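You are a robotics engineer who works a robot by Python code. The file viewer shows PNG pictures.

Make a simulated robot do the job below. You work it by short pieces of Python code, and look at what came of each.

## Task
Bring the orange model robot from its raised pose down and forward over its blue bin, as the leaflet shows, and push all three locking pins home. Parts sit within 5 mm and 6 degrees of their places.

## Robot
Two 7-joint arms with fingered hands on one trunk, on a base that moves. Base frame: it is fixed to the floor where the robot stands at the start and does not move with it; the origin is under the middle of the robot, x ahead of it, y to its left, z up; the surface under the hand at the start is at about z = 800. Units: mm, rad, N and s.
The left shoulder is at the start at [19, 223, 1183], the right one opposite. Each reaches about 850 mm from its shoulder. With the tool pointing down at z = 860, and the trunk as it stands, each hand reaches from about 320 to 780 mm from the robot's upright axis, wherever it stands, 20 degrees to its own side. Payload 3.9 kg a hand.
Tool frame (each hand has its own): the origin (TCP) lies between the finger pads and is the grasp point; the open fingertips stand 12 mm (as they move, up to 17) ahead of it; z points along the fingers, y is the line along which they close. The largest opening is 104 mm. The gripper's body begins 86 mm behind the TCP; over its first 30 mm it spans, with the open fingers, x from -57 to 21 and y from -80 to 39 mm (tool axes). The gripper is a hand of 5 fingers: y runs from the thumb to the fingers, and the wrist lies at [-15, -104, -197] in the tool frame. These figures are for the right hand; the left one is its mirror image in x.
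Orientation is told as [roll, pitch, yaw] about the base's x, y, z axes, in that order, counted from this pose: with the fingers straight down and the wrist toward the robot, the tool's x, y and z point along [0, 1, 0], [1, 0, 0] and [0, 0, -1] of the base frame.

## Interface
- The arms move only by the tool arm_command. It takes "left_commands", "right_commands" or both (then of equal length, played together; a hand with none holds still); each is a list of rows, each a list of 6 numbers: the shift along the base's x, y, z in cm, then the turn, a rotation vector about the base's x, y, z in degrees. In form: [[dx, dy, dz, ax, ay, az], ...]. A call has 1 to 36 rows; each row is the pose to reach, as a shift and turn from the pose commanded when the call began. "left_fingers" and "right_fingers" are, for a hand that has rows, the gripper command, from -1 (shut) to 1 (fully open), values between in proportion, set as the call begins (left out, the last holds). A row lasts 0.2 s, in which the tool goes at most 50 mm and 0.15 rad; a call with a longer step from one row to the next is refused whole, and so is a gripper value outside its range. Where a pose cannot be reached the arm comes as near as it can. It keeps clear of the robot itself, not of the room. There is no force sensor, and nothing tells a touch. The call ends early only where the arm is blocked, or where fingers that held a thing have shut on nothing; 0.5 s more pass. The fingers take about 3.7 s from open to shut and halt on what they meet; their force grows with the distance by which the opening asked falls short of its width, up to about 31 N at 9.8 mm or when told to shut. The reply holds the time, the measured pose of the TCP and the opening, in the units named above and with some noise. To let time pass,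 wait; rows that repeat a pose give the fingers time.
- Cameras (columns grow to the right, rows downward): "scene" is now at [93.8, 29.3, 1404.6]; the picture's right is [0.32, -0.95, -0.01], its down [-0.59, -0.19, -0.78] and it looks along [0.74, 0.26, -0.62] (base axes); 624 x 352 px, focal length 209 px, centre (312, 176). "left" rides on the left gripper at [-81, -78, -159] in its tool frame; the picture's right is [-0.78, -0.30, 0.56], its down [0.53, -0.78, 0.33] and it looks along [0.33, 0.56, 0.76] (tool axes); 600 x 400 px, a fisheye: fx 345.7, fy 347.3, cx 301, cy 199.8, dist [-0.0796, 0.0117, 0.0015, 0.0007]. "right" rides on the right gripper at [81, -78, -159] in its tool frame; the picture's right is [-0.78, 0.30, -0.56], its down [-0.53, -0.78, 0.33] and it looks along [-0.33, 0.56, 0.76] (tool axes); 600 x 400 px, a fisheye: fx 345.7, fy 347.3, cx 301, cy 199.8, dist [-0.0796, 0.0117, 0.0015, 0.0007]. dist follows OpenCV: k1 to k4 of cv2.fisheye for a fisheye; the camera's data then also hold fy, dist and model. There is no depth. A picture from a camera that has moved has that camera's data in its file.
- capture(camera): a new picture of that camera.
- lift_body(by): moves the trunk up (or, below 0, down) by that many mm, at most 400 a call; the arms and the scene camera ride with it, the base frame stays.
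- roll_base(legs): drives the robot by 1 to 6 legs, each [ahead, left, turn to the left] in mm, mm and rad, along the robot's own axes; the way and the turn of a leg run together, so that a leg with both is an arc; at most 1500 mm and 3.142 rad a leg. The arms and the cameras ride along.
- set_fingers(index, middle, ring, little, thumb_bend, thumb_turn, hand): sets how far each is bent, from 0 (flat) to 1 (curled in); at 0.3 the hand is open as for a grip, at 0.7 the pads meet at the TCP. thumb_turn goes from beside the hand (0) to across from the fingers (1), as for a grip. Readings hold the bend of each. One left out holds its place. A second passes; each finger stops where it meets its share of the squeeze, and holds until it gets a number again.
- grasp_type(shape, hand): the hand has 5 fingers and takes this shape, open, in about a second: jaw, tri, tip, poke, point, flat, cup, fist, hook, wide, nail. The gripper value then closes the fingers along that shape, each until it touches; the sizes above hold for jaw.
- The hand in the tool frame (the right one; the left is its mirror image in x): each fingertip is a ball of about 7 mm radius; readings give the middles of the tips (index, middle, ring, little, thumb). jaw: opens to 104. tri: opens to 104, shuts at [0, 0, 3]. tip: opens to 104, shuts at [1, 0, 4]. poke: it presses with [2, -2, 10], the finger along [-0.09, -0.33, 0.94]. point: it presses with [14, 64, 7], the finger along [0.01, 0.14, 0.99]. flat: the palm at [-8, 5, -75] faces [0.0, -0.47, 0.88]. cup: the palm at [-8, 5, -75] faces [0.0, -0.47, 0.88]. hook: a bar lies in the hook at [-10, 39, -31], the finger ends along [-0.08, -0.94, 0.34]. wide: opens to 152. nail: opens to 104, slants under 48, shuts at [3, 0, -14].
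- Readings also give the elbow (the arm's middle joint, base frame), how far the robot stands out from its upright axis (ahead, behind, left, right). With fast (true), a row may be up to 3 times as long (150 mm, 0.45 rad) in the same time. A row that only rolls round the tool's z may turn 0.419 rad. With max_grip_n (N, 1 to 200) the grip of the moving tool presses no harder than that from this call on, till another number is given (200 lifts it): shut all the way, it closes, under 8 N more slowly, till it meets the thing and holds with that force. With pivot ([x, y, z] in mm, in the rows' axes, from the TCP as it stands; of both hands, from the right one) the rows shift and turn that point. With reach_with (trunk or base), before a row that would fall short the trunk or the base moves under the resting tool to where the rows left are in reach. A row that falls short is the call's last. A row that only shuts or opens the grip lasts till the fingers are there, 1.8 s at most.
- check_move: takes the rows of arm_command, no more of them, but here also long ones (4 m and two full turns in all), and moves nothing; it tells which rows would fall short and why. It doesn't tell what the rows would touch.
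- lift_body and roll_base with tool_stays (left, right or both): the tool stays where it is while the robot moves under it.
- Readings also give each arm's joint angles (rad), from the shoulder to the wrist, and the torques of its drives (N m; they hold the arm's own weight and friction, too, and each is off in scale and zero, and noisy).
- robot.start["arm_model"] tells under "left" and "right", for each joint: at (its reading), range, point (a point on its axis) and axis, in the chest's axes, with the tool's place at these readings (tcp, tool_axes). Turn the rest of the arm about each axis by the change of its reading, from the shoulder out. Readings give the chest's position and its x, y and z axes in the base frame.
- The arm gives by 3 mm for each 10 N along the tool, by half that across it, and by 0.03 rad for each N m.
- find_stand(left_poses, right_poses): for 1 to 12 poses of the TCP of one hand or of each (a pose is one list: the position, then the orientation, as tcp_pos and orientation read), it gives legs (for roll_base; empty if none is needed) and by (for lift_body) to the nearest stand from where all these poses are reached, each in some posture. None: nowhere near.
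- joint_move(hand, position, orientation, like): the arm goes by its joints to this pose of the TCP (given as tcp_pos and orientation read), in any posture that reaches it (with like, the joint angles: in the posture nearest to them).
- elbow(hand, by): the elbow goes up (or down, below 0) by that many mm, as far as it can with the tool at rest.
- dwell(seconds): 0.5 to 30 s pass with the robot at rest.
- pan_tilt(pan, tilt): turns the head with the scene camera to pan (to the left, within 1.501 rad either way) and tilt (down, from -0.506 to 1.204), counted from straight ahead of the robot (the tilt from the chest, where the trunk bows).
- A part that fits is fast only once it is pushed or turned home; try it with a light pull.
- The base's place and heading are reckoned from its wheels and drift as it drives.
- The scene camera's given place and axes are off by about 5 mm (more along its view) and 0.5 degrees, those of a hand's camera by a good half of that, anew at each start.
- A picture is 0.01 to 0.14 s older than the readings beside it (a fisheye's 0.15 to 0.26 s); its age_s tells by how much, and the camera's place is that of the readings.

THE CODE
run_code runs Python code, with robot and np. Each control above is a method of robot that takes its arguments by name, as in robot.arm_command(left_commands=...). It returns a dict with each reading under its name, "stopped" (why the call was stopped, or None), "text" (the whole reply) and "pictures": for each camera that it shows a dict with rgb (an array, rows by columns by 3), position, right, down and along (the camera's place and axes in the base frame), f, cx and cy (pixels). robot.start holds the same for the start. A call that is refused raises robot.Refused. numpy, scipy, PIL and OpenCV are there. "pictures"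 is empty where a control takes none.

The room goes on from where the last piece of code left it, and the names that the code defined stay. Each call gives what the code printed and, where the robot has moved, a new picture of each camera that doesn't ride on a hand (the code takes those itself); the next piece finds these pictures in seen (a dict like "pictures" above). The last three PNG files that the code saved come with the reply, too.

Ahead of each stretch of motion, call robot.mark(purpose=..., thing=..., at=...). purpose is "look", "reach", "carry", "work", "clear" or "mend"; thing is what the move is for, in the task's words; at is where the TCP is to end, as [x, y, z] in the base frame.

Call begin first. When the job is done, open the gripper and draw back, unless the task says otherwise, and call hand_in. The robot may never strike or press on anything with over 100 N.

Request:
begin()

```text
The code runs in /workdir/runs/start0.
time: 0.0
left_tcp_pos: [539.2, 272.8, 1061.5]
left_orientation: [-0.001, 0.0, 0.0]
left_width: 103.4
left_shape: jaw
left_bend: [0.3, 0.3, 0.3, 0.3, 0.3, 0.97]
left_fingertips: [[-6.4, 57.8, 2.7], [10.6, 58.7, 4.0], [28.9, 59.4, 0.8], [43.8, 57.2, -18.5], [-0.1, -59.0, 2.6]]
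left_joint angles: [1.22, 0.852, -0.778, 1.787, 0.963, -1.607, 0.66]
left_joint torques: [13.88, 3.32, 7.94, 2.28, -0.35, 0.95, -0.04]
left_elbow: [235.2, 461.0, 1111.5]
right_tcp_pos: [412.2, -145.2, 1073.3]
right_orientation: [0.0, 0.003, -0.001]
right_width: 103.5
right_shape: jaw
right_bend: [0.3, 0.3, 0.3, 0.3, 0.3, 0.97]
right_fingertips: [[5.3, 58.2, 2.6], [-11.0, 59.0, 4.4], [-28.2, 59.4, 0.8], [-42.8, 57.2, -18.9], [-0.4, -58.7, 2.1]]
right_joint angles: [2.037, 0.841, -1.719, 2.257, 1.264, -1.428, 1.449]
right_joint torques: [12.01, -2.63, 5.89, -1.71, -0.8, 0.1, -0.05]
right_elbow: [233.0, -454.0, 1277.3]
trunk travel left (down, up): [-298.0, 93.0]
robot x, y, heading: [0.0, 0.5, 0.001]
stands out: [616.0, 368.0, 541.0, 521.0]
chest position: [-20.1, -0.7, 1185.2]
chest axes: [[0.9994, 0.0, -0.034], [0.0, 1.0, -0.0004], [0.034, 0.0004, 0.9994]]
head pan, tilt: [0.325, 0.637]
at 0 s; pictures: scene
```

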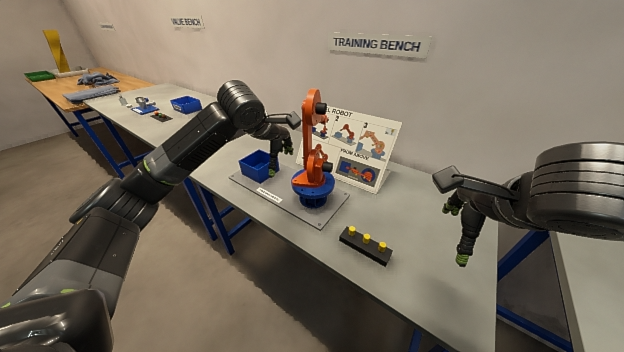

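```python
from PIL import Image
import cv2, json
def save(p,name,scale=1,crop=None):
    im=Image.fromarray(p['rgb'])
    if crop: im=im.crop(crop)
    if scale!=1: im=im.resize((int(im.width*scale),int(im.height*scale)),Image.LANCZOS)
    im.save(name)
print(robot.start.keys())
print(robot.start['arm_model'])
P={}
for c in ['scene','left','right']:
    r=robot.capture(camera=c)
    P[c]=r['pictures'][c]
    print({k:v for k,v in P[c].items() if k!='rgb'})
save(P['scene'],'s.png',5,(215,70,425,280))
save(P['left'],'l.png',2)
save(P['right'],'r.png',2)
```

```text
dict_keys(['stopped', 'text', 'time', 'left_tcp_pos', 'left_orientation', 'left_width', 'left_shape', 'left_bend', 'left_fingertips', 'left_joint angles', 'left_joint torques', 'left_elbow', 'right_tcp_pos', 'right_orientation', 'right_width', 'right_shape', 'right_bend', 'right_fingertips', 'right_joint angles', 'right_joint torques', 'right_elbow', 'trunk travel left (down, up)', 'robot x, y, heading', 'stands out', 'chest position', 'chest axes', 'head pan, tilt', 'pictures', 'arm_model'])
{'left': {'at': [1.21929, 0.85102, -0.77754, 1.78652, 0.96325, -1.60815, 0.66008], 'range': [[-1.15192, 2.96706], [-0.40143, 2.56563], [-2.56563, 2.56563], [0.03491, 2.51327], [-2.86234, 2.86234], [-2.00713, 2.00713], [-3.00197, 3.00197]], 'point': [[38.6, 153.1, 0.6], [38.6, 222.6, 0.7], [99.4, 296.5, -21.5], [256.2, 459.7, -63.6], [328.6, 413.1, -15.1], [450.0, 287.1, 92.9], [484.6, 287.1, 50.1]], 'axis': [[0.0, -1.0, -0.0004], [0.3432, -0.0003, 0.9392], [-0.6192, -0.7521, 0.226], [0.2625, -0.4694, -0.843], [-0.5904, 0.6129, -0.5251], [-0.4768, -0.7898, -0.3857], [-0.6286, -0.0003, 0.7777]], 'slides': [False, False, False, False, False, False, False], 'tcp': [561.1, 272.2, -100.7], 'tool_axes': [[-0.0001, 1.0, 0.0003], [0.9994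, 0.0001, 0.034], [0.034, 0.0003, -0.9994]]}, 'right': {'at': [2.03697, 0.8416, -1.71985, 2.25584, 1.26379, -1.42681, 1.44915], 'range': [[-1.15192, 2.96706], [-0.40143, 2.56563], [-2.56563, 2.56563], [0.03491, 2.51327], [-2.86234, 2.86234], [-2.00713, 2.00713], [-3.00197, 3.00197]], 'point': [[38.6, -154.0, 0.5], [38.6, -223.5, 0.5], [97.0, -296.8, 30.0], [248.0, -454.6, 102.8], [284.3, -362.8, 106.5], [322.4, -160.9, 99.3], [356.9, -160.9, 56.6]], 'axis': [[0.0, -1.0, -0.0004], [0.4505, 0.0003, -0.8928], [0.5949, -0.7458, 0.2999], [-0.3466, 0.0986, 0.9328], [0.1852, 0.9821, -0.035], [0.7717, -0.1233, 0.6239], [0.6286, -0.0002, -0.7777]], 'slides': [False, False, False, False, False, False, False], 'tcp': [433.5, -145.8, -94.2], 'tool_axes': [[0.0016, 1.0, 0.0011], [0.9994, -0.0017, 0.034], [0.034, 0.001, -0.9994]]}}
{'position': array([  93.8,   29.3, 1404.6]), 'right': array([ 0.3193, -0.9476, -0.0105]), 'down': array([-0.5905, -0.1902, -0.7843]), 'along': array([ 0.7412,  0.2566, -0.6203]), 'f': 209.1, 'cx': 312.0, 'cy': 176.0, 'age_s': 0.105}
{'position': array([ 462.1,  191. , 1222.4]), 'right': array([-0.2974, -0.7768, -0.5551]), 'down': array([-0.777 ,  0.5347, -0.332 ]), 'along': array([ 0.5547,  0.3326, -0.7626]), 'f': 345.7, 'cx': 301.0, 'cy': 199.8, 'fy': 347.3, 'dist': array([-0.0796,  0.0117,  0.0015,  0.0007]), 'model': 'fisheye', 'age_s': 0.182}
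{'position': array([ 334.1,  -62.7, 1233.8]), 'right': array([ 0.294 , -0.7767,  0.5571]), 'down': array([-0.7785, -0.5327, -0.3318]), 'along': array([ 0.5545, -0.3362, -0.7613]), 'f': 345.7, 'cx': 301.0, 'cy': 199.8, 'fy': 347.3, 'dist': array([-0.0796,  0.0117,  0.0015,  0.0007]), 'model': 'fisheye', 'age_s': 0.166}
at 0 s; pictures: s.png, l.png, r.png
```

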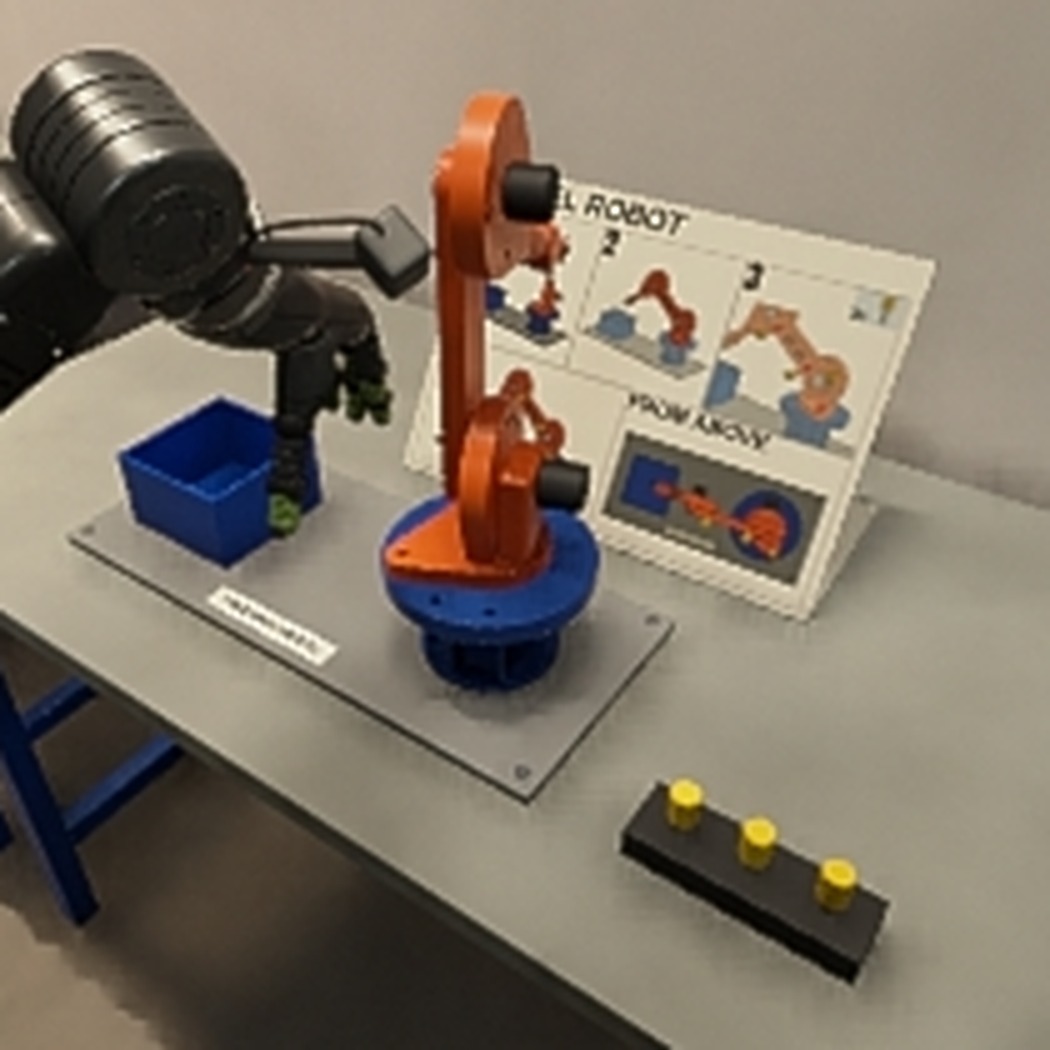

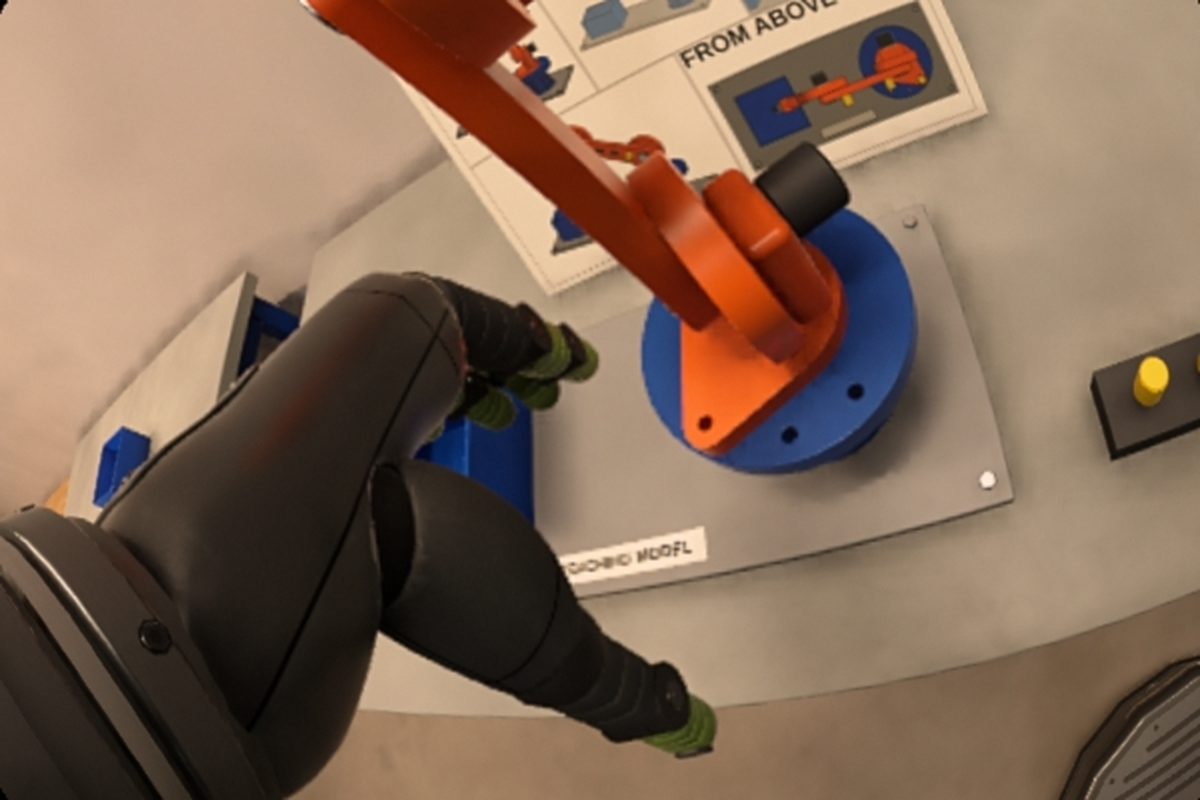

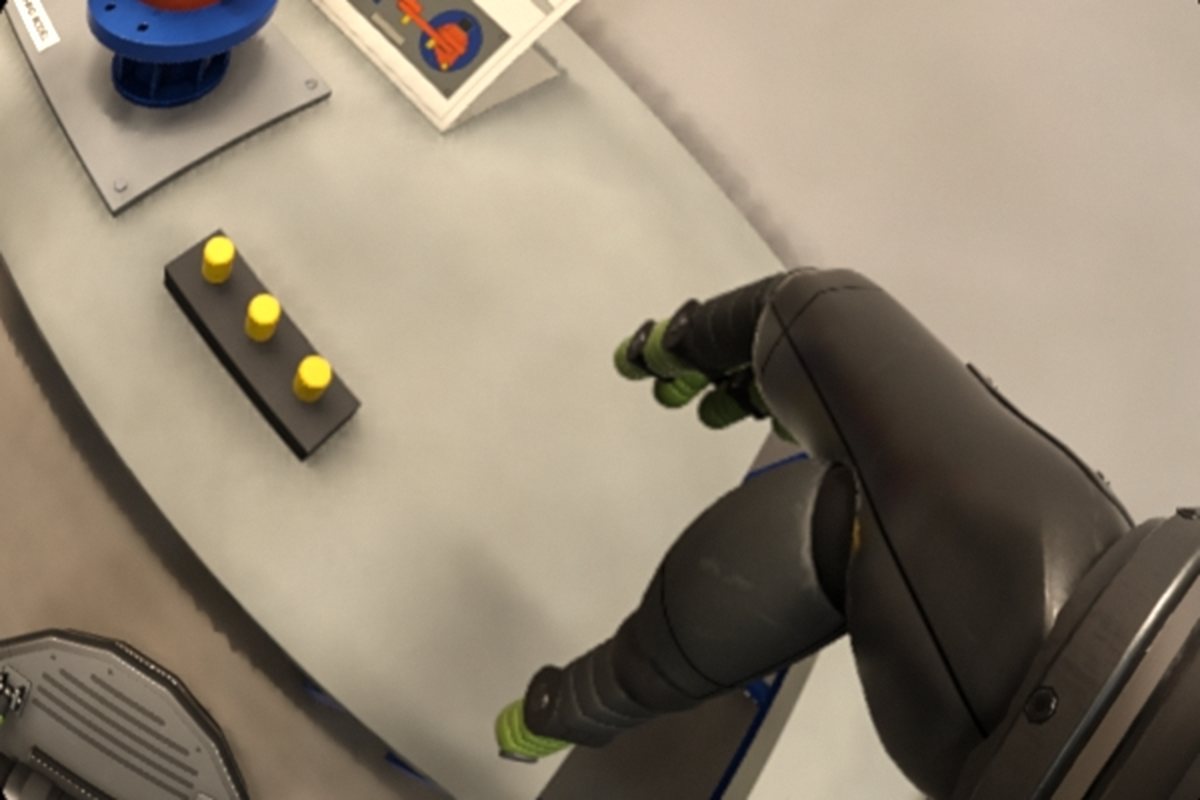

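```python
from scipy.spatial.transform import Rotation as Rot
np.set_printoptions(precision=3,suppress=True,linewidth=160)
def camR(p): 
    R=np.array([p['right'],p['down'],p['along']],float).T
    U,S,Vt=np.linalg.svd(R); return U@Vt
def ray(p,u,v):
    if p.get('model')=='fisheye':
        x=(u-p['cx'])/p['f']; y=(v-p['cy'])/p['fy']; td=np.hypot(x,y); k=p['dist']; t=td
        for _ in range(30):
            f=t*(1+k[0]*t**2+k[1]*t**4+k[2]*t**6+k[3]*t**8)-td
            t-=f/(1+3*k[0]*t**2+5*k[1]*t**4+7*k[2]*t**6+9*k[3]*t**8)
        d=np.array([x/max(td,1e-9)*np.sin(t),y/max(td,1e-9)*np.sin(t),np.cos(t)])
    else:
        d=np.array([(u-p['cx'])/p['f'],(v-p['cy'])/p['f'],1.0]); d/=np.linalg.norm(d)
    return np.array(p['position'],float),camR(p)@d
def proj(p,X):
    X=np.atleast_2d(np.array(X,float)); c=(X-p['position'])@camR(p)
    if p.get('model')=='fisheye':
        r=np.hypot(c[:,0],c[:,1]); t=np.arctan2(r,c[:,2]); k=p['dist']
        td=t*(1+k[0]*t**2+k[1]*t**4+k[2]*t**6+k[3]*t**8)
        return np.c_[p['cx']+p['f']*td*c[:,0]/np.maximum(r,1e-9),p['cy']+p['fy']*td*c[:,1]/np.maximum(r,1e-9)]
    return np.c_[p['cx']+p['f']*c[:,0]/c[:,2],p['cy']+p['f']*c[:,1]/c[:,2]]
def onz(p,u,v,z):
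    o,d=ray(p,u,v); return o+d*(z-o[2])/d[2]
def onplane(p,u,v,p0,n):
    o,d=ray(p,u,v); return o+d*(np.dot(np.array(p0)-o,n))/np.dot(d,n)
def tri(obs):
    A=np.zeros((3,3));b=np.zeros(3);rs=[]
    for p,u,v in obs:
        o,d=ray(p,u,v); M=np.eye(3)-np.outer(d,d); A+=M;b+=M@o; rs.append((o,M))
    X=np.linalg.solve(A,b)
    return X,[round(float(np.linalg.norm(M@(X-o))),1) for o,M in rs]
def cap(c,n=6):
    ims=[];
    for i in range(n):
        p=robot.capture(camera=c)['pictures'][c]; ims.append(p['rgb'].astype(float))
    p=dict(p); p['rgb']=np.clip(np.mean(ims,0)+.5,0,255).astype(np.uint8); return p
def view(p,center,fov_mm,size=900,up=(0,0,1)):
    # virtual pinhole looking at 3D point
    o=np.array(p['position'],float); a=np.array(center,float)-o; D=np.linalg.norm(a); a/=D
    r=np.cross(a,up); r/=np.linalg.norm(r); d=np.cross(a,r)
    f=size*D/fov_mm
    uu,vv=np.meshgrid(np.arange(size),np.arange(size))
    X=o+100*(a[None]+((uu.ravel()-size/2)/f)[:,None]*r+((vv.ravel()-size/2)/f)[:,None]*d)
    q=proj(p,X).astype(np.float32)
    im=cv2.remap(p['rgb'],q[:,0].reshape(size,size),q[:,1].reshape(size,size),cv2.INTER_CUBIC)
    return dict(rgb=im,position=o,right=r,down=d,along=a,f=f,cx=size/2,cy=size/2)
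S0=cap('scene',12);L0=cap('left',8);R0=cap('right',8)
r=robot.capture(camera='scene');print(r['time'])
def sc(x,y): return (S0,215+(x+.5)/5-.5,70+(y+.5)/5-.5)
def hc(p,x,y,s=2): return (p,(x+.5)/s-.5,(y+.5)/s-.5)
print('pin1 top',tri([sc(686,793),hc(L0,1153,373),hc(R0,219,250)]))
print('pin2 top',tri([sc(759,831),hc(R0,264,308)]))
print('pin3 top',tri([sc(838,872),hc(R0,315,371)]))
print('hole a',tri([sc(436,599),hc(L0,790,435),hc(R0,109,7)]))
print('hole b',tri([sc(489,611),hc(L0,855,391),hc(R0,143,27)]))
print('tab hole',tri([sc(402,552),hc(L0,705,423)]))
print('screw',tri([sc(522,772),hc(L0,988,480),hc(R0,121,186)]))
print('screw',tri([sc(652,620),hc(L0,910,222),hc(R0,311,84)]))
print('corner',tri([sc(528,798),hc(L0,1014,498),hc(R0,114,211)]))
print('leaf corner',tri([sc(805,620),hc(L0,987,113),hc(R0,443,132)]))
print('leaf corner',tri([sc(403,466),hc(L0,551,294)]))
save(L0,'l.png',4,(190,0,510,160))
save(S0,'s.png',10,(295,100,410,200))
```

```text
Traceback (most recent call last):
  File "code2", line 50, in <module>
    r=robot.capture(camera='scene');print(r['time'])
                                          ~^^^^^^^^
KeyError: 'time'
at 0 s; pictures: none, as the robot has not moved
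```

```python
print(r.keys(), r['text'])
def sc(x,y): return (S0,215+(x+.5)/5-.5,70+(y+.5)/5-.5)
def hc(p,x,y,s=2): return (p,(x+.5)/s-.5,(y+.5)/s-.5)
print('pin1 top',tri([sc(686,793),hc(L0,1153,373),hc(R0,219,250)]))
print('pin2 top',tri([sc(759,831),hc(R0,264,308)]))
print('pin3 top',tri([sc(838,872),hc(R0,315,371)]))
print('hole a',tri([sc(436,599),hc(L0,790,435),hc(R0,109,7)]))
print('hole b',tri([sc(489,611),hc(L0,855,391),hc(R0,143,27)]))
print('tab hole',tri([sc(402,552),hc(L0,705,423)]))
print('screw',tri([sc(522,772),hc(L0,988,480),hc(R0,121,186)]))
print('screw',tri([sc(652,620),hc(L0,910,222),hc(R0,311,84)]))
print('corner',tri([sc(528,798),hc(L0,1014,498),hc(R0,114,211)]))
print('leaf corner',tri([sc(805,620),hc(L0,987,113),hc(R0,443,132)]))
print('leaf corner',tri([sc(403,466),hc(L0,551,294)]))
save(L0,'l.png',4,(190,0,510,160))
save(S0,'s.png',10,(295,100,410,200))
```

```text
dict_keys(['stopped', 'text', 'taken', 'pictures']) taken
pin1 top (array([531.042,  46.305, 863.74 ]), [4.1, 2.8, 2.0])
pin2 top (array([526.571,   1.015, 846.581]), [1.3, 1.3])
pin3 top (array([512.677, -48.899, 844.269]), [0.6, 0.6])
hole a (array([603.906, 241.339, 911.33 ]), [3.7, 3.2, 1.5])
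hole b (array([605.133, 201.779, 910.535]), [4.3, 3.1, 2.0])
tab hole (array([629.927, 276.394, 922.783]), [3.8, 3.8])
screw (array([550.798, 159.763, 816.446]), [4.6, 3.4, 2.3])
screw (array([728.086, 103.808, 821.485]), [4.8, 2.5, 2.7])
corner (array([533.164, 150.374, 813.043]), [4.3, 3.0, 2.5])
leaf corner (array([776.467, -14.499, 812.554]), [4.5, 1.1, 3.8])
leaf corner (array([909.15 , 395.715, 789.963]), [6.4, 6.4])
at 0 s; pictures: l.png, s.png
```

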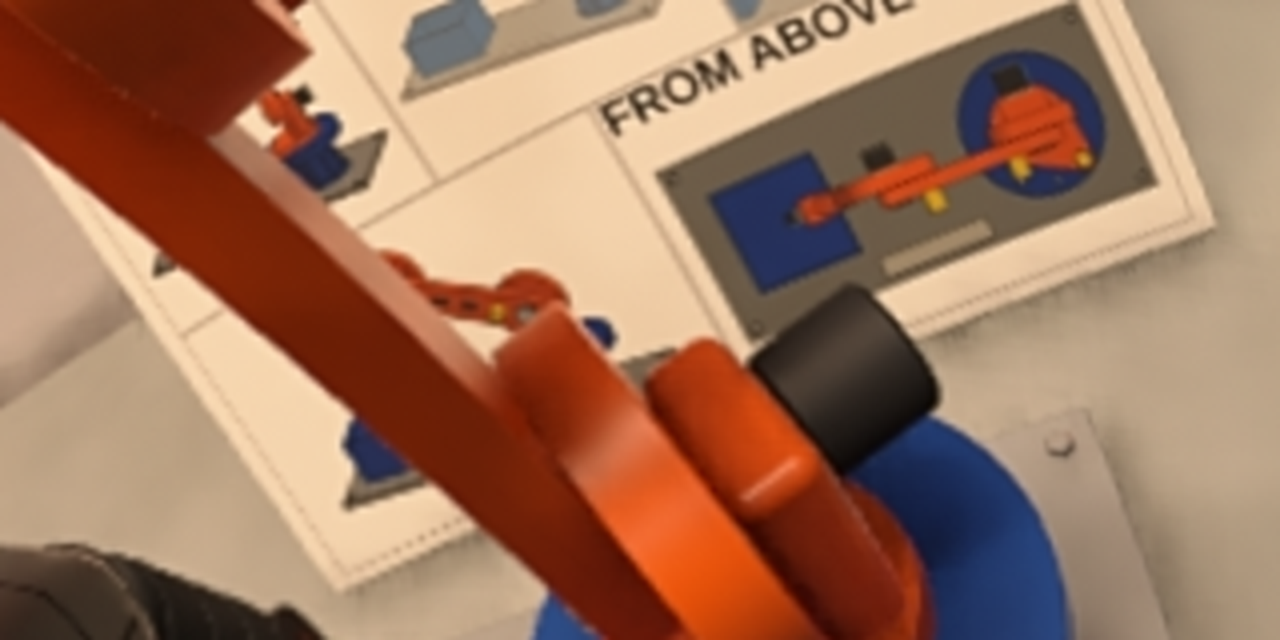

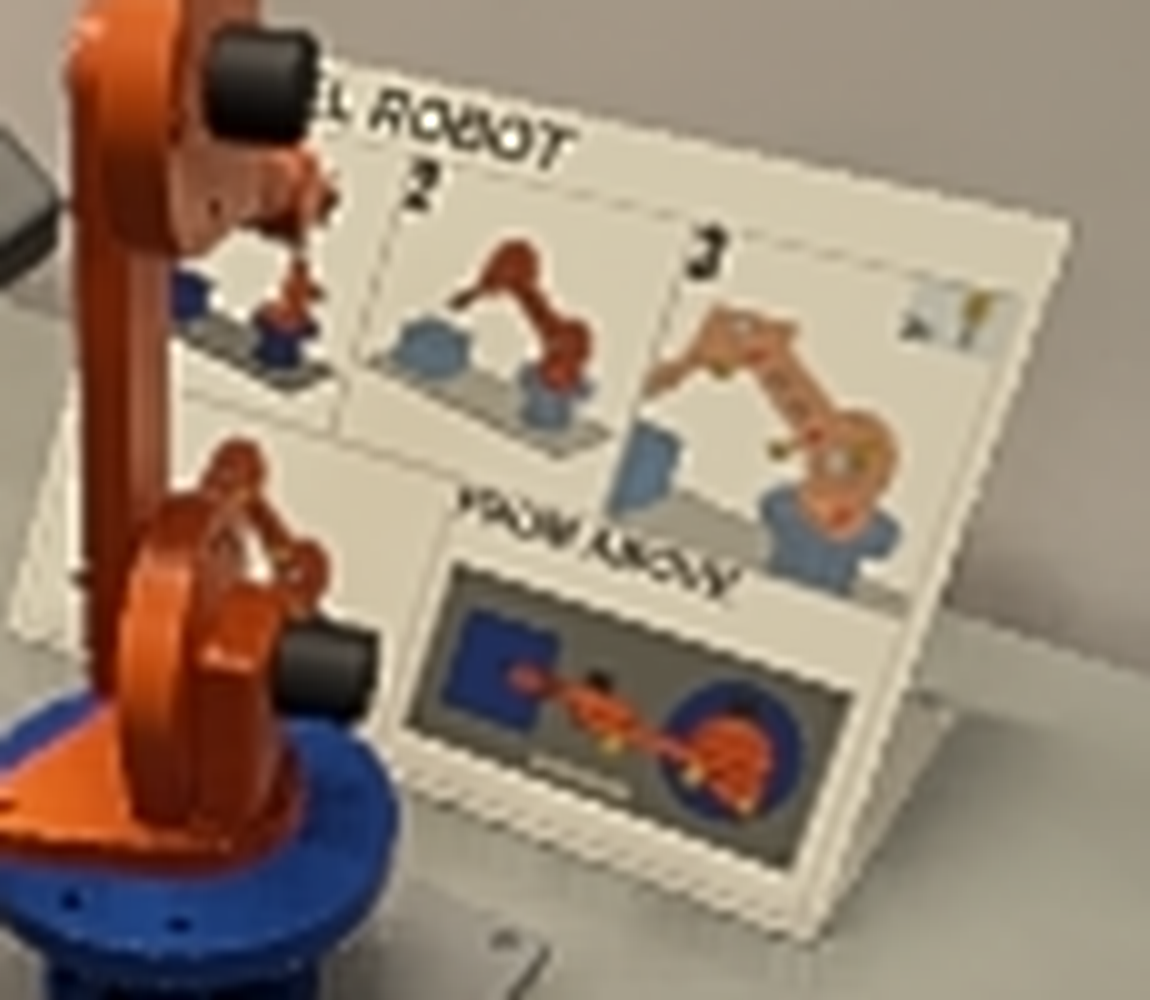

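```python
def ortho(p,origin,ex,ey,W,H,s):
    uu,vv=np.meshgrid(np.arange(int(W*s)),np.arange(int(H*s)))
    X=np.array(origin)[None]+(uu.ravel()/s)[:,None]*np.array(ex)+(vv.ravel()/s)[:,None]*np.array(ey)
    q=proj(p,X).astype(np.float32)
    return cv2.remap(p['rgb'],q[:,0].reshape(uu.shape),q[:,1].reshape(uu.shape),cv2.INTER_CUBIC)
print('knob',tri([sc(587,488),hc(L0,828,172)]))
for z in (800,805):
  print(onz(*sc(805,620),z),onz(*hc(L0,987,113),z),onz(*hc(R0,443,132),z),onz(*sc(403,466),z),onz(*hc(L0,551,294),z))
print('plate',[onz(*sc(*a),808) for a in [(68,536),(528,796),(674,621),(88,529),(522,772),(652,620)]])
print('plate L',[onz(*hc(L0,*a),808) for a in [(1014,498),(922,204),(988,480),(910,222)]])
print('plate R',[onz(*hc(R0,*a),808) for a in [(114,210),(331,91),(121,186),(311,84)]])
print('table edge',[onz(*sc(*a),800) for a in [(0,607),(672,1048)]],onz(S0,497,215,800),onz(S0,495,350,800))
A=onz(*hc(L0,987,113),803);B=onz(*hc(L0,551,294),803)
ex=(A-B)/np.linalg.norm(A-B); 
As=onz(*sc(805,620),803)
T=onplane(*sc(935,262),As,ex); print(T,np.linalg.norm(T-As),np.linalg.norm(A-B))
ey=(As-T)/np.linalg.norm(As-T);print(ex,ey)
im=ortho(L0,B-ey*300-ex*10,ex,ey,440,310,3); Image.fromarray(im).save('a.png')
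im=ortho(S0,B-ey*300-ex*10,ex,ey,440,310,3); Image.fromarray(im).save('b.png')
im=ortho(L0,[800,330,905],[0,-1,0],[-1,0,0],250,250,4); Image.fromarray(im).save('c.png')
```

```text
knob (array([666.607, 152.938, 983.619]), [2.1, 2.1])
[785.296 -12.459 800.   ] [786.312 -22.092 800.   ] [794.761 -14.51  800.   ] [892.413 395.025 800.   ] [902.056 385.648 800.   ]
[779.577 -12.113 805.   ] [782.474 -19.569 805.   ] [789.451 -15.066 805.   ] [885.809 392.    805.   ] [896.848 383.344 805.   ]
plate [array([682.609, 641.873, 808.   ]), array([534.367, 154.205, 808.   ]), array([741.578,  90.722, 808.   ]), array([697.227, 630.536, 808.   ]), array([553.041, 164.329, 808.   ]), array([737.157, 108.258, 808.   ])]
plate L [array([534.875, 146.915, 808.   ]), array([745.324,  81.586, 808.   ]), array([553.839, 155.793, 808.   ]), array([738.49 ,  98.422, 808.   ])]
plate R [array([538.972, 154.417, 808.   ]), array([750.698,  89.922, 808.   ]), array([557.77 , 165.067, 808.   ]), array([744.564, 109.027, 808.   ])]
table edge [array([589.005, 645.343, 800.   ]), array([397.083,  26.331, 800.   ])] [ 805.662 -451.69   800.   ] [ 343.367 -315.413  800.   ]
[ 918.169  -50.944 1066.807] 299.44958934141476 420.83895504899044
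[-0.273 -0.962  0.   ] [-0.455  0.129 -0.881]
at 0 s; pictures: a.png, b.png, c.png
```

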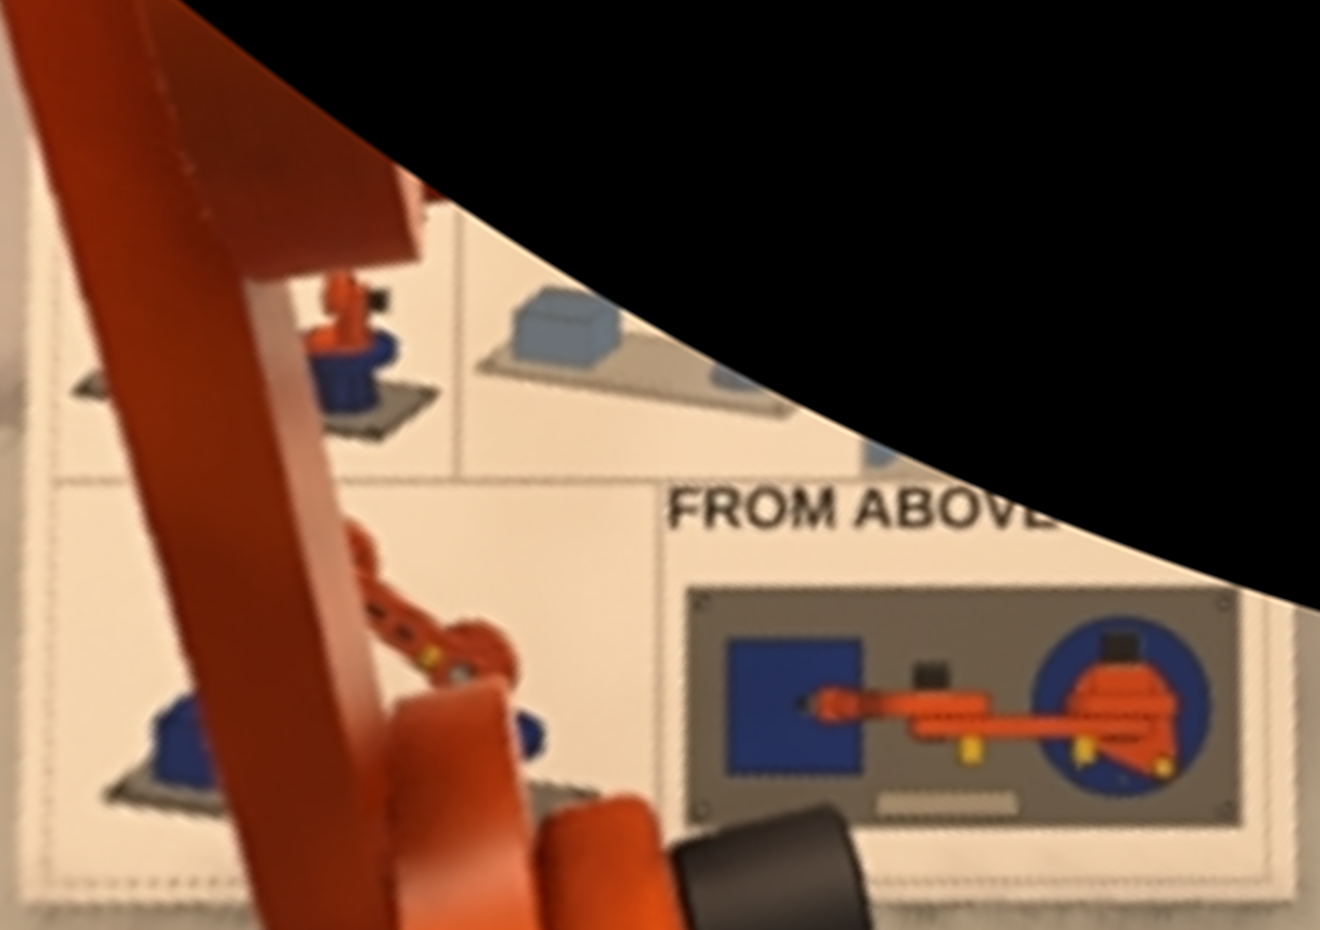

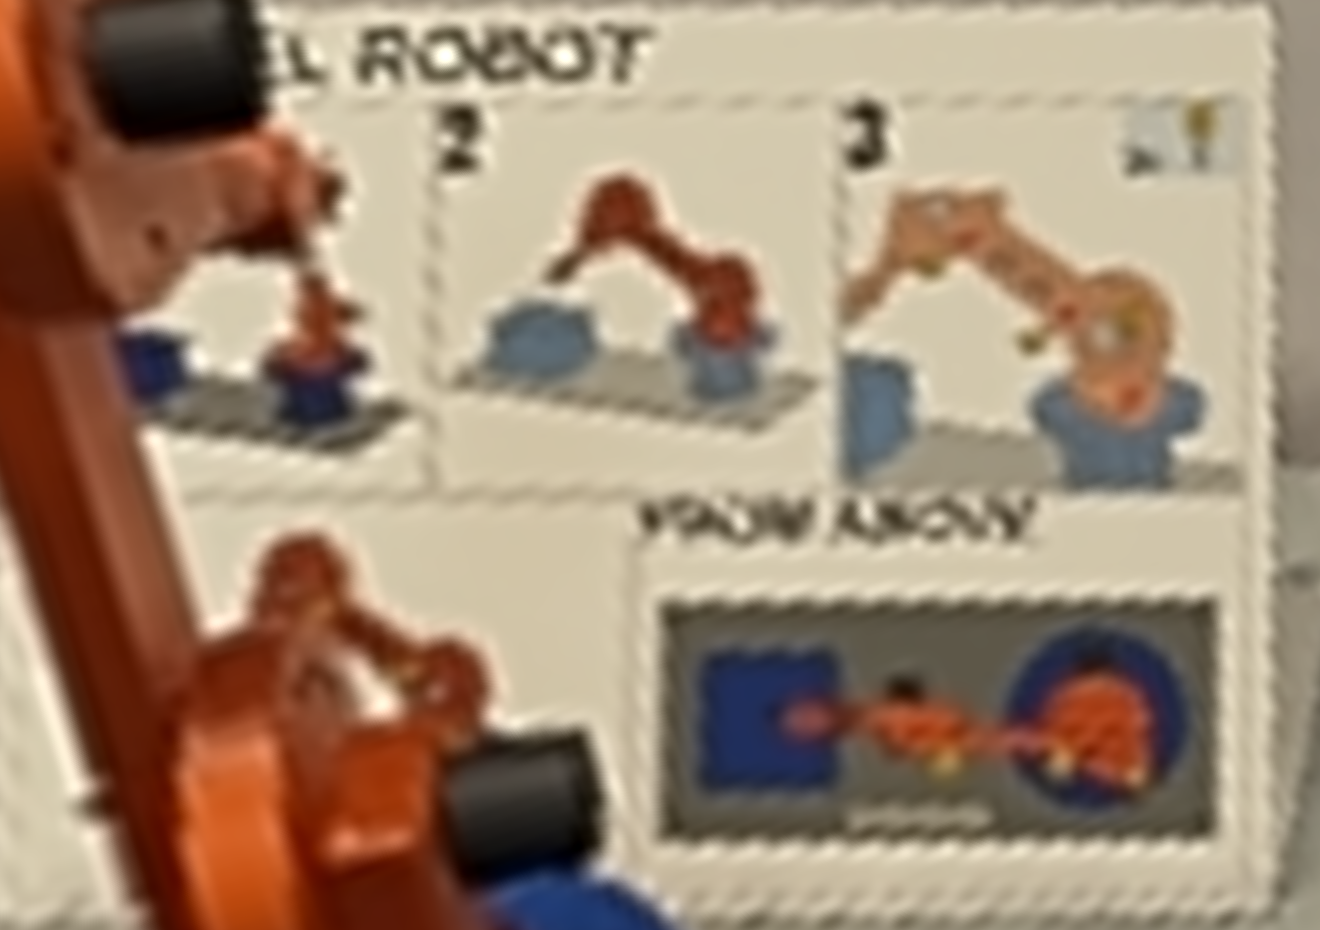

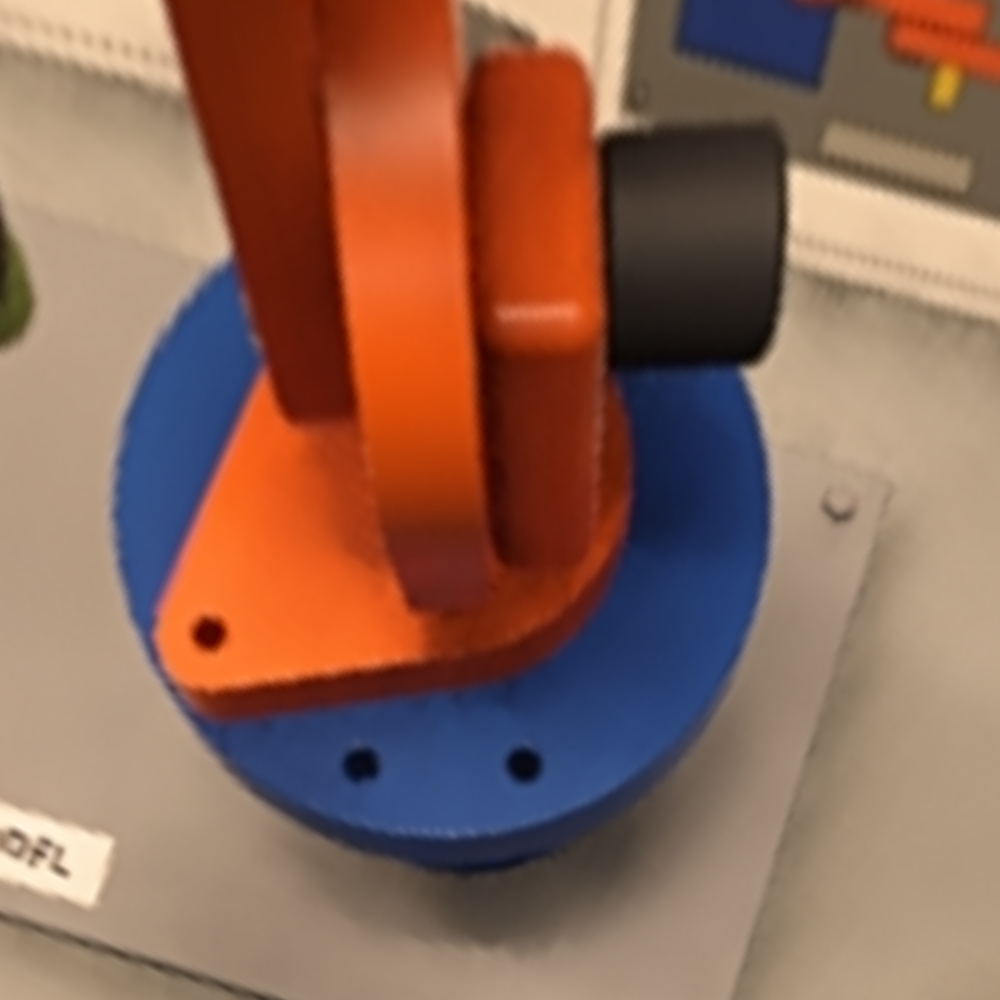

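```python
import time
from scipy.optimize import least_squares
AM=robot.start['arm_model']
RB=np.array([[0,1,0],[1,0,0],[0,0,-1]],float).T
def rpy2R(o): return Rot.from_euler('xyz',o).as_matrix()@RB
def R2rpy(R): return Rot.from_matrix(R@RB.T).as_euler('xyz')
def rv(v,deg): 
    v=np.array(v,float); return Rot.from_rotvec(v/np.linalg.norm(v)*np.radians(deg)).as_matrix()
def Rz(d): return rv([0,0,1],d)
def fk(h,q):
    m=AM[h];R=np.eye(3);t=np.zeros(3);pts=[]
    for i in range(7):
        a=np.array(m['axis'][i]);a=a/np.linalg.norm(a);p=np.array(m['point'][i])
        pts.append(R@p+t)
        Ri=Rot.from_rotvec(a*(q[i]-m['at'][i])).as_matrix()
        t=t+R@(p-Ri@p);R=R@Ri
    return R@np.array(m['tcp'])+t,R@np.array(m['tool_axes']).T,np.array(pts)
def ik(h,p,R,q0,cp,cR):
    pl=cR.T@(np.array(p)-cp);Rl=cR.T@R;rg=np.array(AM[h]['range'])
    def f(q):
        a,b,_=fk(h,q); return np.r_[a-pl,200*Rot.from_matrix(b@Rl.T).as_rotvec(),0.5*(q-q0),1.0*((q-rg.mean(1))/(rg[:,1]-rg[:,0])*2)**3]
    s=least_squares(f,np.clip(q0,rg[:,0]+.03,rg[:,1]-.03),bounds=(rg[:,0]+.02,rg[:,1]-.02))
    pts=fk(h,s.x)[2]@cR.T+cp
    return s.x,np.linalg.norm(s.fun[:6]),pts
# model from scene picture
for name,px,yy in [('sh knob',(587,488),158),('el knob',(554,193),158),('tip',(567,247),225),('fore hole',(509,257),214),('disc top',(490,95),225)]:
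    print(name,onplane(*sc(*px),[0,yy,0],[0,1,0]),onplane(*sc(*px),[673,0,0],[1,0,0]))
cR0=np.array(robot.start['chest axes']).T
for u0,w0 in [(40,300),(60,360),(60,420)]:
    cp=np.array([-20+u0,w0,1185.]);print('stand',u0,w0)
    q=np.array(AM['left']['at'])
    for n,p,R in [('L start',(669,438,1145),Rz(-73)@RB),('L end',(578,670,1045),RB)]:
        q,e,pts=ik('left',p,R,q,cp,cR0);print(n,q,round(e,1),pts[3])
    q=np.array(AM['right']['at'])
    H=rv([0,1,0],-90)@RB
    for n,p,R in [('pick1',(502,205,838),Rz(-20)@RB),('tt',(523,371,935),Rz(-50)@RB),('pick2',(503,156,838),RB),('sh yup',(530,444,1010),H),('sh y45l',(530,444,1010),rv([1,0,0],-45)@H),('sh y45r',(530,444,1010),rv([1,0,0],45)@H),('el yup',(530,548,1090),H),('el y45l',(530,548,1090),rv([1,0,0],-45)@H),('el y45r',(530,548,1090),rv([1,0,0],45)@H)]:
        q,e,pts=ik('right',p,R,q,cp,cR0);print(n,q,round(e,1),pts[3])
save(S0,'s.png',12,(285,80,345,150))
Image.fromarray(S0['rgb']).resize((1872,1056),Image.LANCZOS).save('a.png')
```

```text
sh knob [683.059 158.    969.424] [673.    155.803 976.853]
el knob [ 570.047  158.    1221.391] [ 673.     185.822 1181.785]
tip [ 862.291  225.    1066.797] [ 673.     176.796 1150.003]
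fore hole [ 675.666  214.    1137.76 ] [ 673.     213.154 1138.982]
disc top [ 674.268  225.    1232.912] [ 673.     224.572 1233.287]
stand 40 300
L start [ 1.682  0.245 -0.853  0.581  1.51  -1.646 -0.905] 0.0 [ 378.032  587.316 1222.391]
L end [ 1.276  1.107 -0.947  1.686  1.149 -1.341  0.496] 0.0 [ 214.925  808.246 1143.449]
pick1 [ 1.395  0.491 -1.814  1.896  0.653 -1.508  1.918] 0.0 [ 349.219  -60.746 1117.744]
tt [ 1.646 -0.173 -1.799  1.256  1.201 -1.791  2.282] 0.0 [ 377.86   152.075 1193.3  ]
pick2 [ 1.369  0.754 -1.789  1.992  0.577 -1.196  1.521] 0.0 [ 302.968 -133.376 1121.355]
sh yup [ 0.862 -0.115 -1.637  1.297 -1.372 -1.604  1.738] 0.0 [295.94  134.107 964.994]
sh y45l [ 0.893  0.116 -1.574  1.637 -1.224 -1.117  0.95 ] 0.0 [306.926  58.531 970.397]
sh y45r [ 0.737 -0.381 -1.413  0.999 -1.371 -1.833  2.412] 0.1 [253.135 216.85  960.237]
el yup [ 0.98  -0.381 -1.57   1.121 -1.269 -1.512  1.641] 10.5 [ 299.319  217.084 1011.006]
el y45l [ 1.054 -0.198 -1.542  1.443 -1.01  -1.144  0.815] 0.0 [ 329.446  160.613 1019.055]
el y45r [ 1.008 -0.381 -1.57   1.187 -1.065 -1.78   2.269] 61.9 [ 304.176  217.084 1017.963]
stand 60 360
L start [ 1.641  0.234 -0.905  0.791  1.543 -1.586 -0.709] 0.0 [ 400.163  643.286 1208.637]
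L end [ 1.334  1.074 -1.036  1.848  1.104 -1.395  0.701] 0.0 [ 246.432  862.316 1148.387]
pick1 [ 1.355  0.695 -1.792  2.04   0.584 -1.487  1.866] 0.0 [ 333.448  -58.368 1114.981]
tt [ 1.708  0.012 -1.854  1.547  1.248 -1.771  2.395] 0.0 [ 405.178  151.932 1213.022]
pick2 [ 1.358  0.955 -1.801  2.084  0.548 -1.112  1.456] 0.0 [ 276.491 -119.664 1130.04 ]
sh yup [ 0.788  0.081 -1.589  1.555 -1.462 -1.578  1.669] 0.0 [303.287 129.973 945.095]
sh y45l [ 0.824  0.303 -1.54   1.843 -1.27  -1.094  0.919] 0.0 [305.832  58.029 960.801]
sh y45r [ 0.509 -0.209 -1.217  1.341 -1.652 -1.667  2.283] 0.0 [229.942 222.842 906.104]
el yup [ 0.73  -0.25  -1.354  1.382 -1.559 -1.362  1.503] 0.0 [282.693 236.541 947.477]
el y45l [ 0.9   -0.026 -1.432  1.714 -1.078 -1.077  0.66 ] 0.0 [329.716 165.003 974.845]
el y45r [ 0.979 -0.381 -1.57   1.219 -1.119 -1.945  2.223] 21.2 [ 319.267  277.084 1010.935]
stand 60 420
L start [ 1.661  0.106 -0.913  0.718  1.503 -1.539 -0.665] 0.0 [ 404.724  661.535 1215.292]
L end [ 1.392  0.953 -1.109  1.892  1.047 -1.462  0.854] 0.0 [ 280.145  899.32  1150.092]
pick1 [ 1.319  0.884 -1.753  2.079  0.55  -1.39   1.754] 0.0 [ 291.508  -44.401 1118.248]
tt [ 1.722  0.19  -1.869  1.714  1.208 -1.757  2.391] 0.0 [ 402.332  153.419 1216.81 ]
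pick2 [ 1.338  1.122 -1.774  2.067  0.582 -0.978  1.318] 0.0 [ 231.846  -90.085 1138.374]
sh yup [ 0.753  0.262 -1.548  1.714 -1.493 -1.54   1.687] 0.0 [291.176 131.134 942.878]
sh y45l [ 0.798  0.487 -1.51   1.962 -1.309 -1.053  0.984] 0.0 [286.663  60.909 969.665]
sh y45r [ 0.438 -0.048 -1.15   1.554 -1.667 -1.589  2.252] 0.0 [214.914 230.648 887.64 ]
el yup [ 0.652 -0.083 -1.283  1.608 -1.587 -1.28   1.456] 0.0 [271.786 242.815 922.988]
el y45l [ 0.843  0.147 -1.374  1.894 -1.076 -1.024  0.627] 0.0 [318.127 167.944 961.688]
el y45r [ 0.653 -0.341 -1.232  1.344 -1.575 -1.693  2.106] 0.0 [259.805 324.019 942.118]
at 0 s; pictures: s.png, a.png
```

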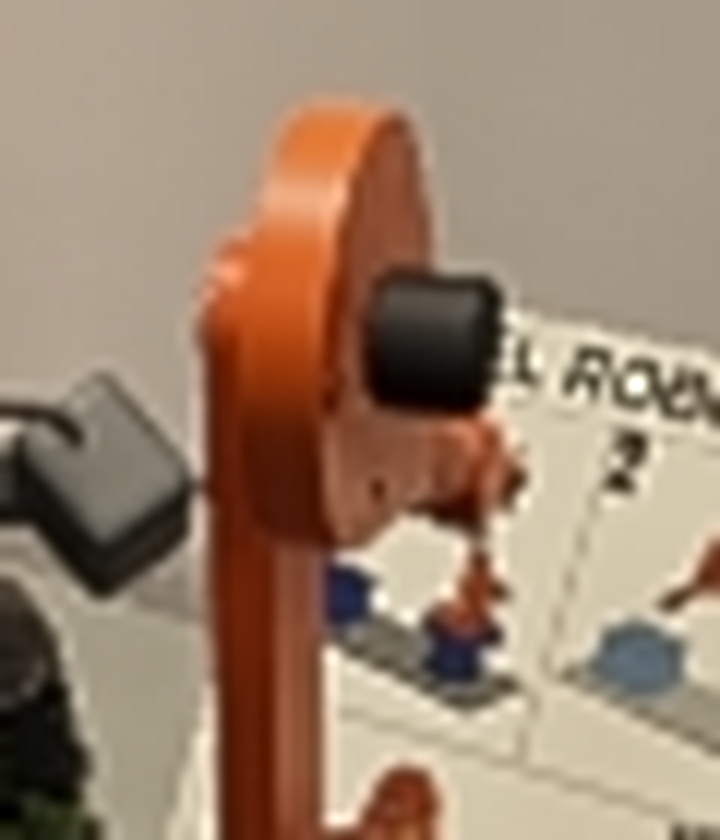

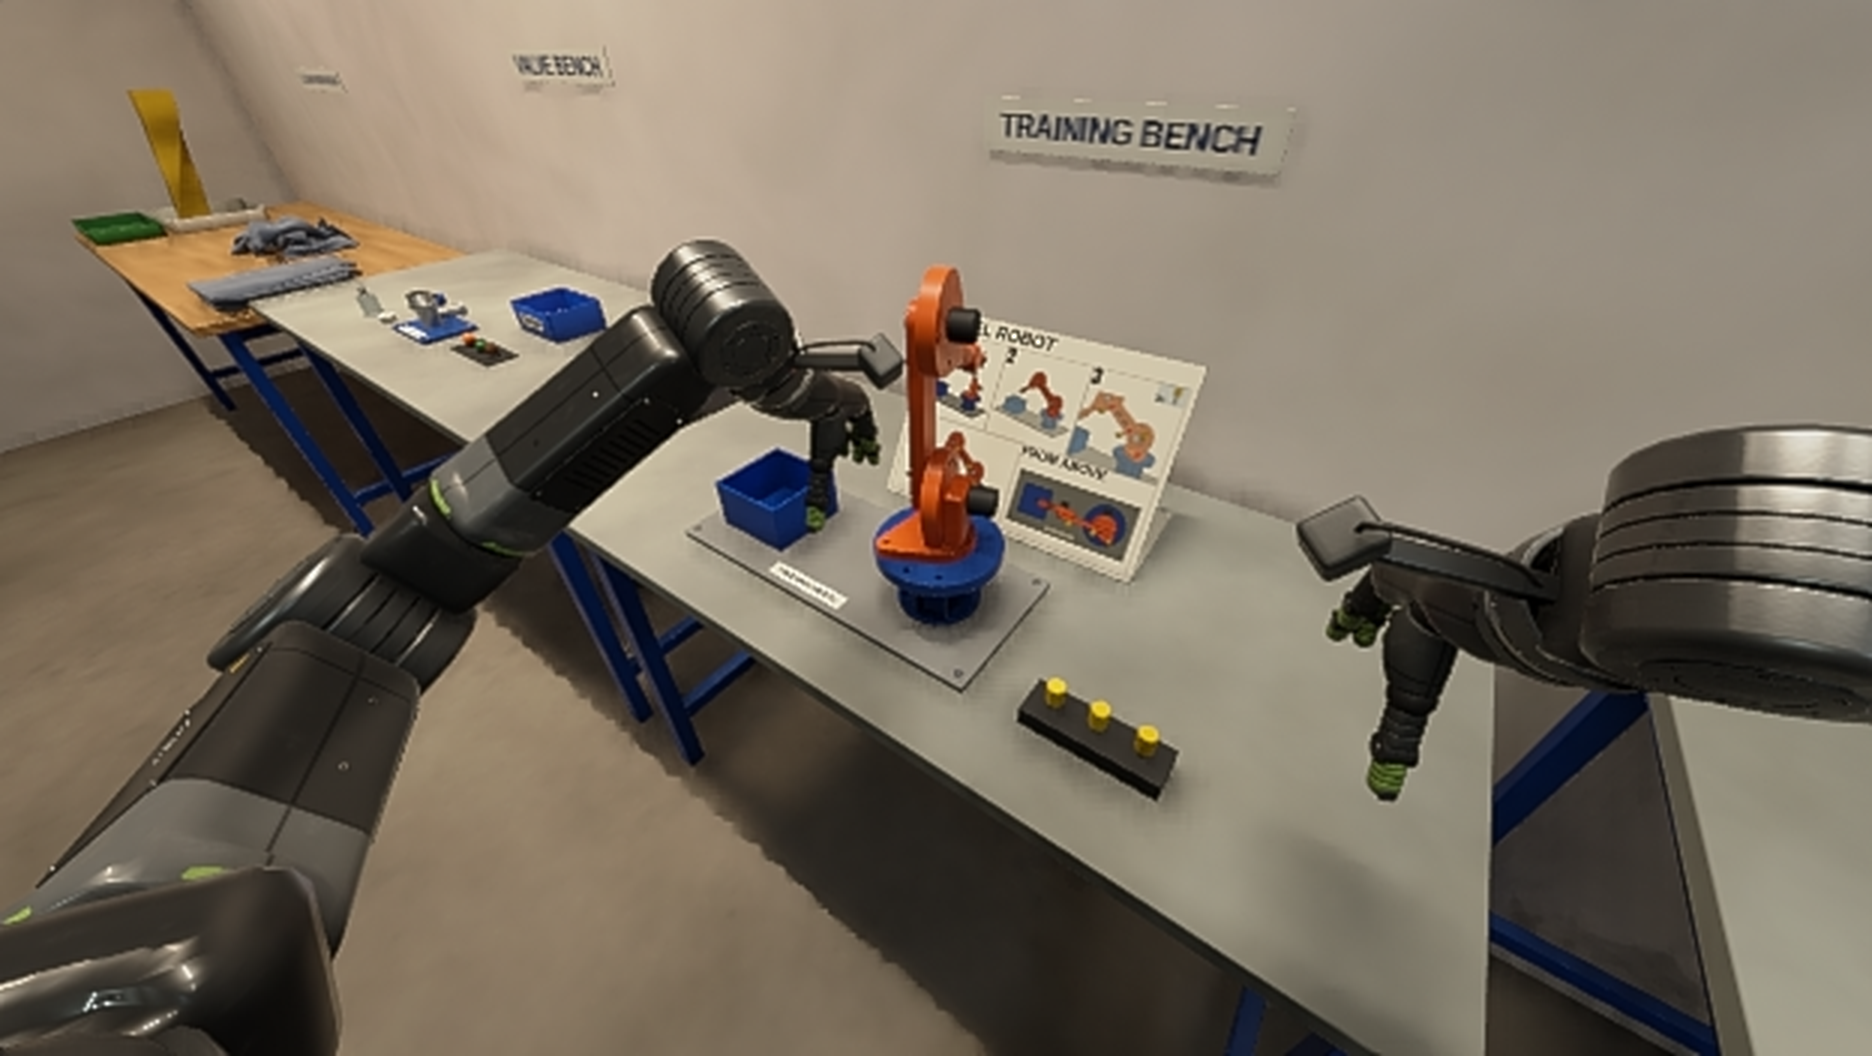

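```python
def show(r,keys=None):
    print('stopped',r['stopped'])
    for k in r:
        if k in ('pictures','text','stopped','arm_model'): continue
        if keys is None or any(s in k for s in keys): print(k,r[k])
robot.mark(purpose='reach',thing='orange model robot',at=[778,483,1061])
r=robot.roll_base(legs=[[123,408,-0.302]]); ST=r
print(r['text'])
S1=cap('scene',8);L1=cap('left');R1=cap('right')
save(S1,'s.png',5,(260,50,520,300));save(L1,'l.png',2);save(R1,'r.png',2)
```

```text
time: 3.2
left_tcp_pos: [778.7, 505.2, 1062.7]
left_orientation: [-0.001, 0.003, -0.294]
left_width: 103.4
left_shape: jaw
left_bend: [0.3, 0.3, 0.3, 0.3, 0.3, 0.97]
left_fingertips: [[-6.4, 57.8, 2.7], [10.6, 58.7, 4.0], [28.9, 59.4, 0.8], [43.8, 57.2, -18.5], [-0.1, -59.0, 2.6]]
left_joint angles: [1.218, 0.852, -0.777, 1.785, 0.965, -1.609, 0.66]
left_joint torques: [13.68, 2.55, 7.98, 2.23, -0.34, 0.99, -0.04]
left_elbow: [540.9, 768.7, 1109.0]
right_tcp_pos: [536.3, 142.1, 1073.2]
right_orientation: [0.001, 0.005, -0.297]
right_width: 103.5
right_shape: jaw
right_bend: [0.3, 0.3, 0.3, 0.3, 0.3, 0.97]
right_fingertips: [[5.3, 58.2, 2.6], [-11.0, 59.0, 4.4], [-28.2, 59.4, 0.8], [-42.8, 57.2, -18.9], [-0.4, -58.7, 2.1]]
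right_joint angles: [2.037, 0.84, -1.719, 2.255, 1.265, -1.428, 1.449]
right_joint torques: [11.82, -2.8, 5.97, -2.08, -0.77, 0.09, -0.02]
right_elbow: [272.9, -101.9, 1275.8]
trunk travel left (down, up): [-298.0, 93.0]
robot x, y, heading: [178.6, 396.9, -0.288]
stands out: [616.0, 368.0, 542.0, 520.0]
chest position: [165.2, 404.4, 1184.4]
chest axes: [[0.9569, -0.2884, -0.0341], [0.2885, 0.9575, -0.001], [0.033, -0.0089, 0.9994]]
head pan, tilt: [0.325, 0.637]
at 3 s; pictures: scene, s.png, l.png, r.png
```

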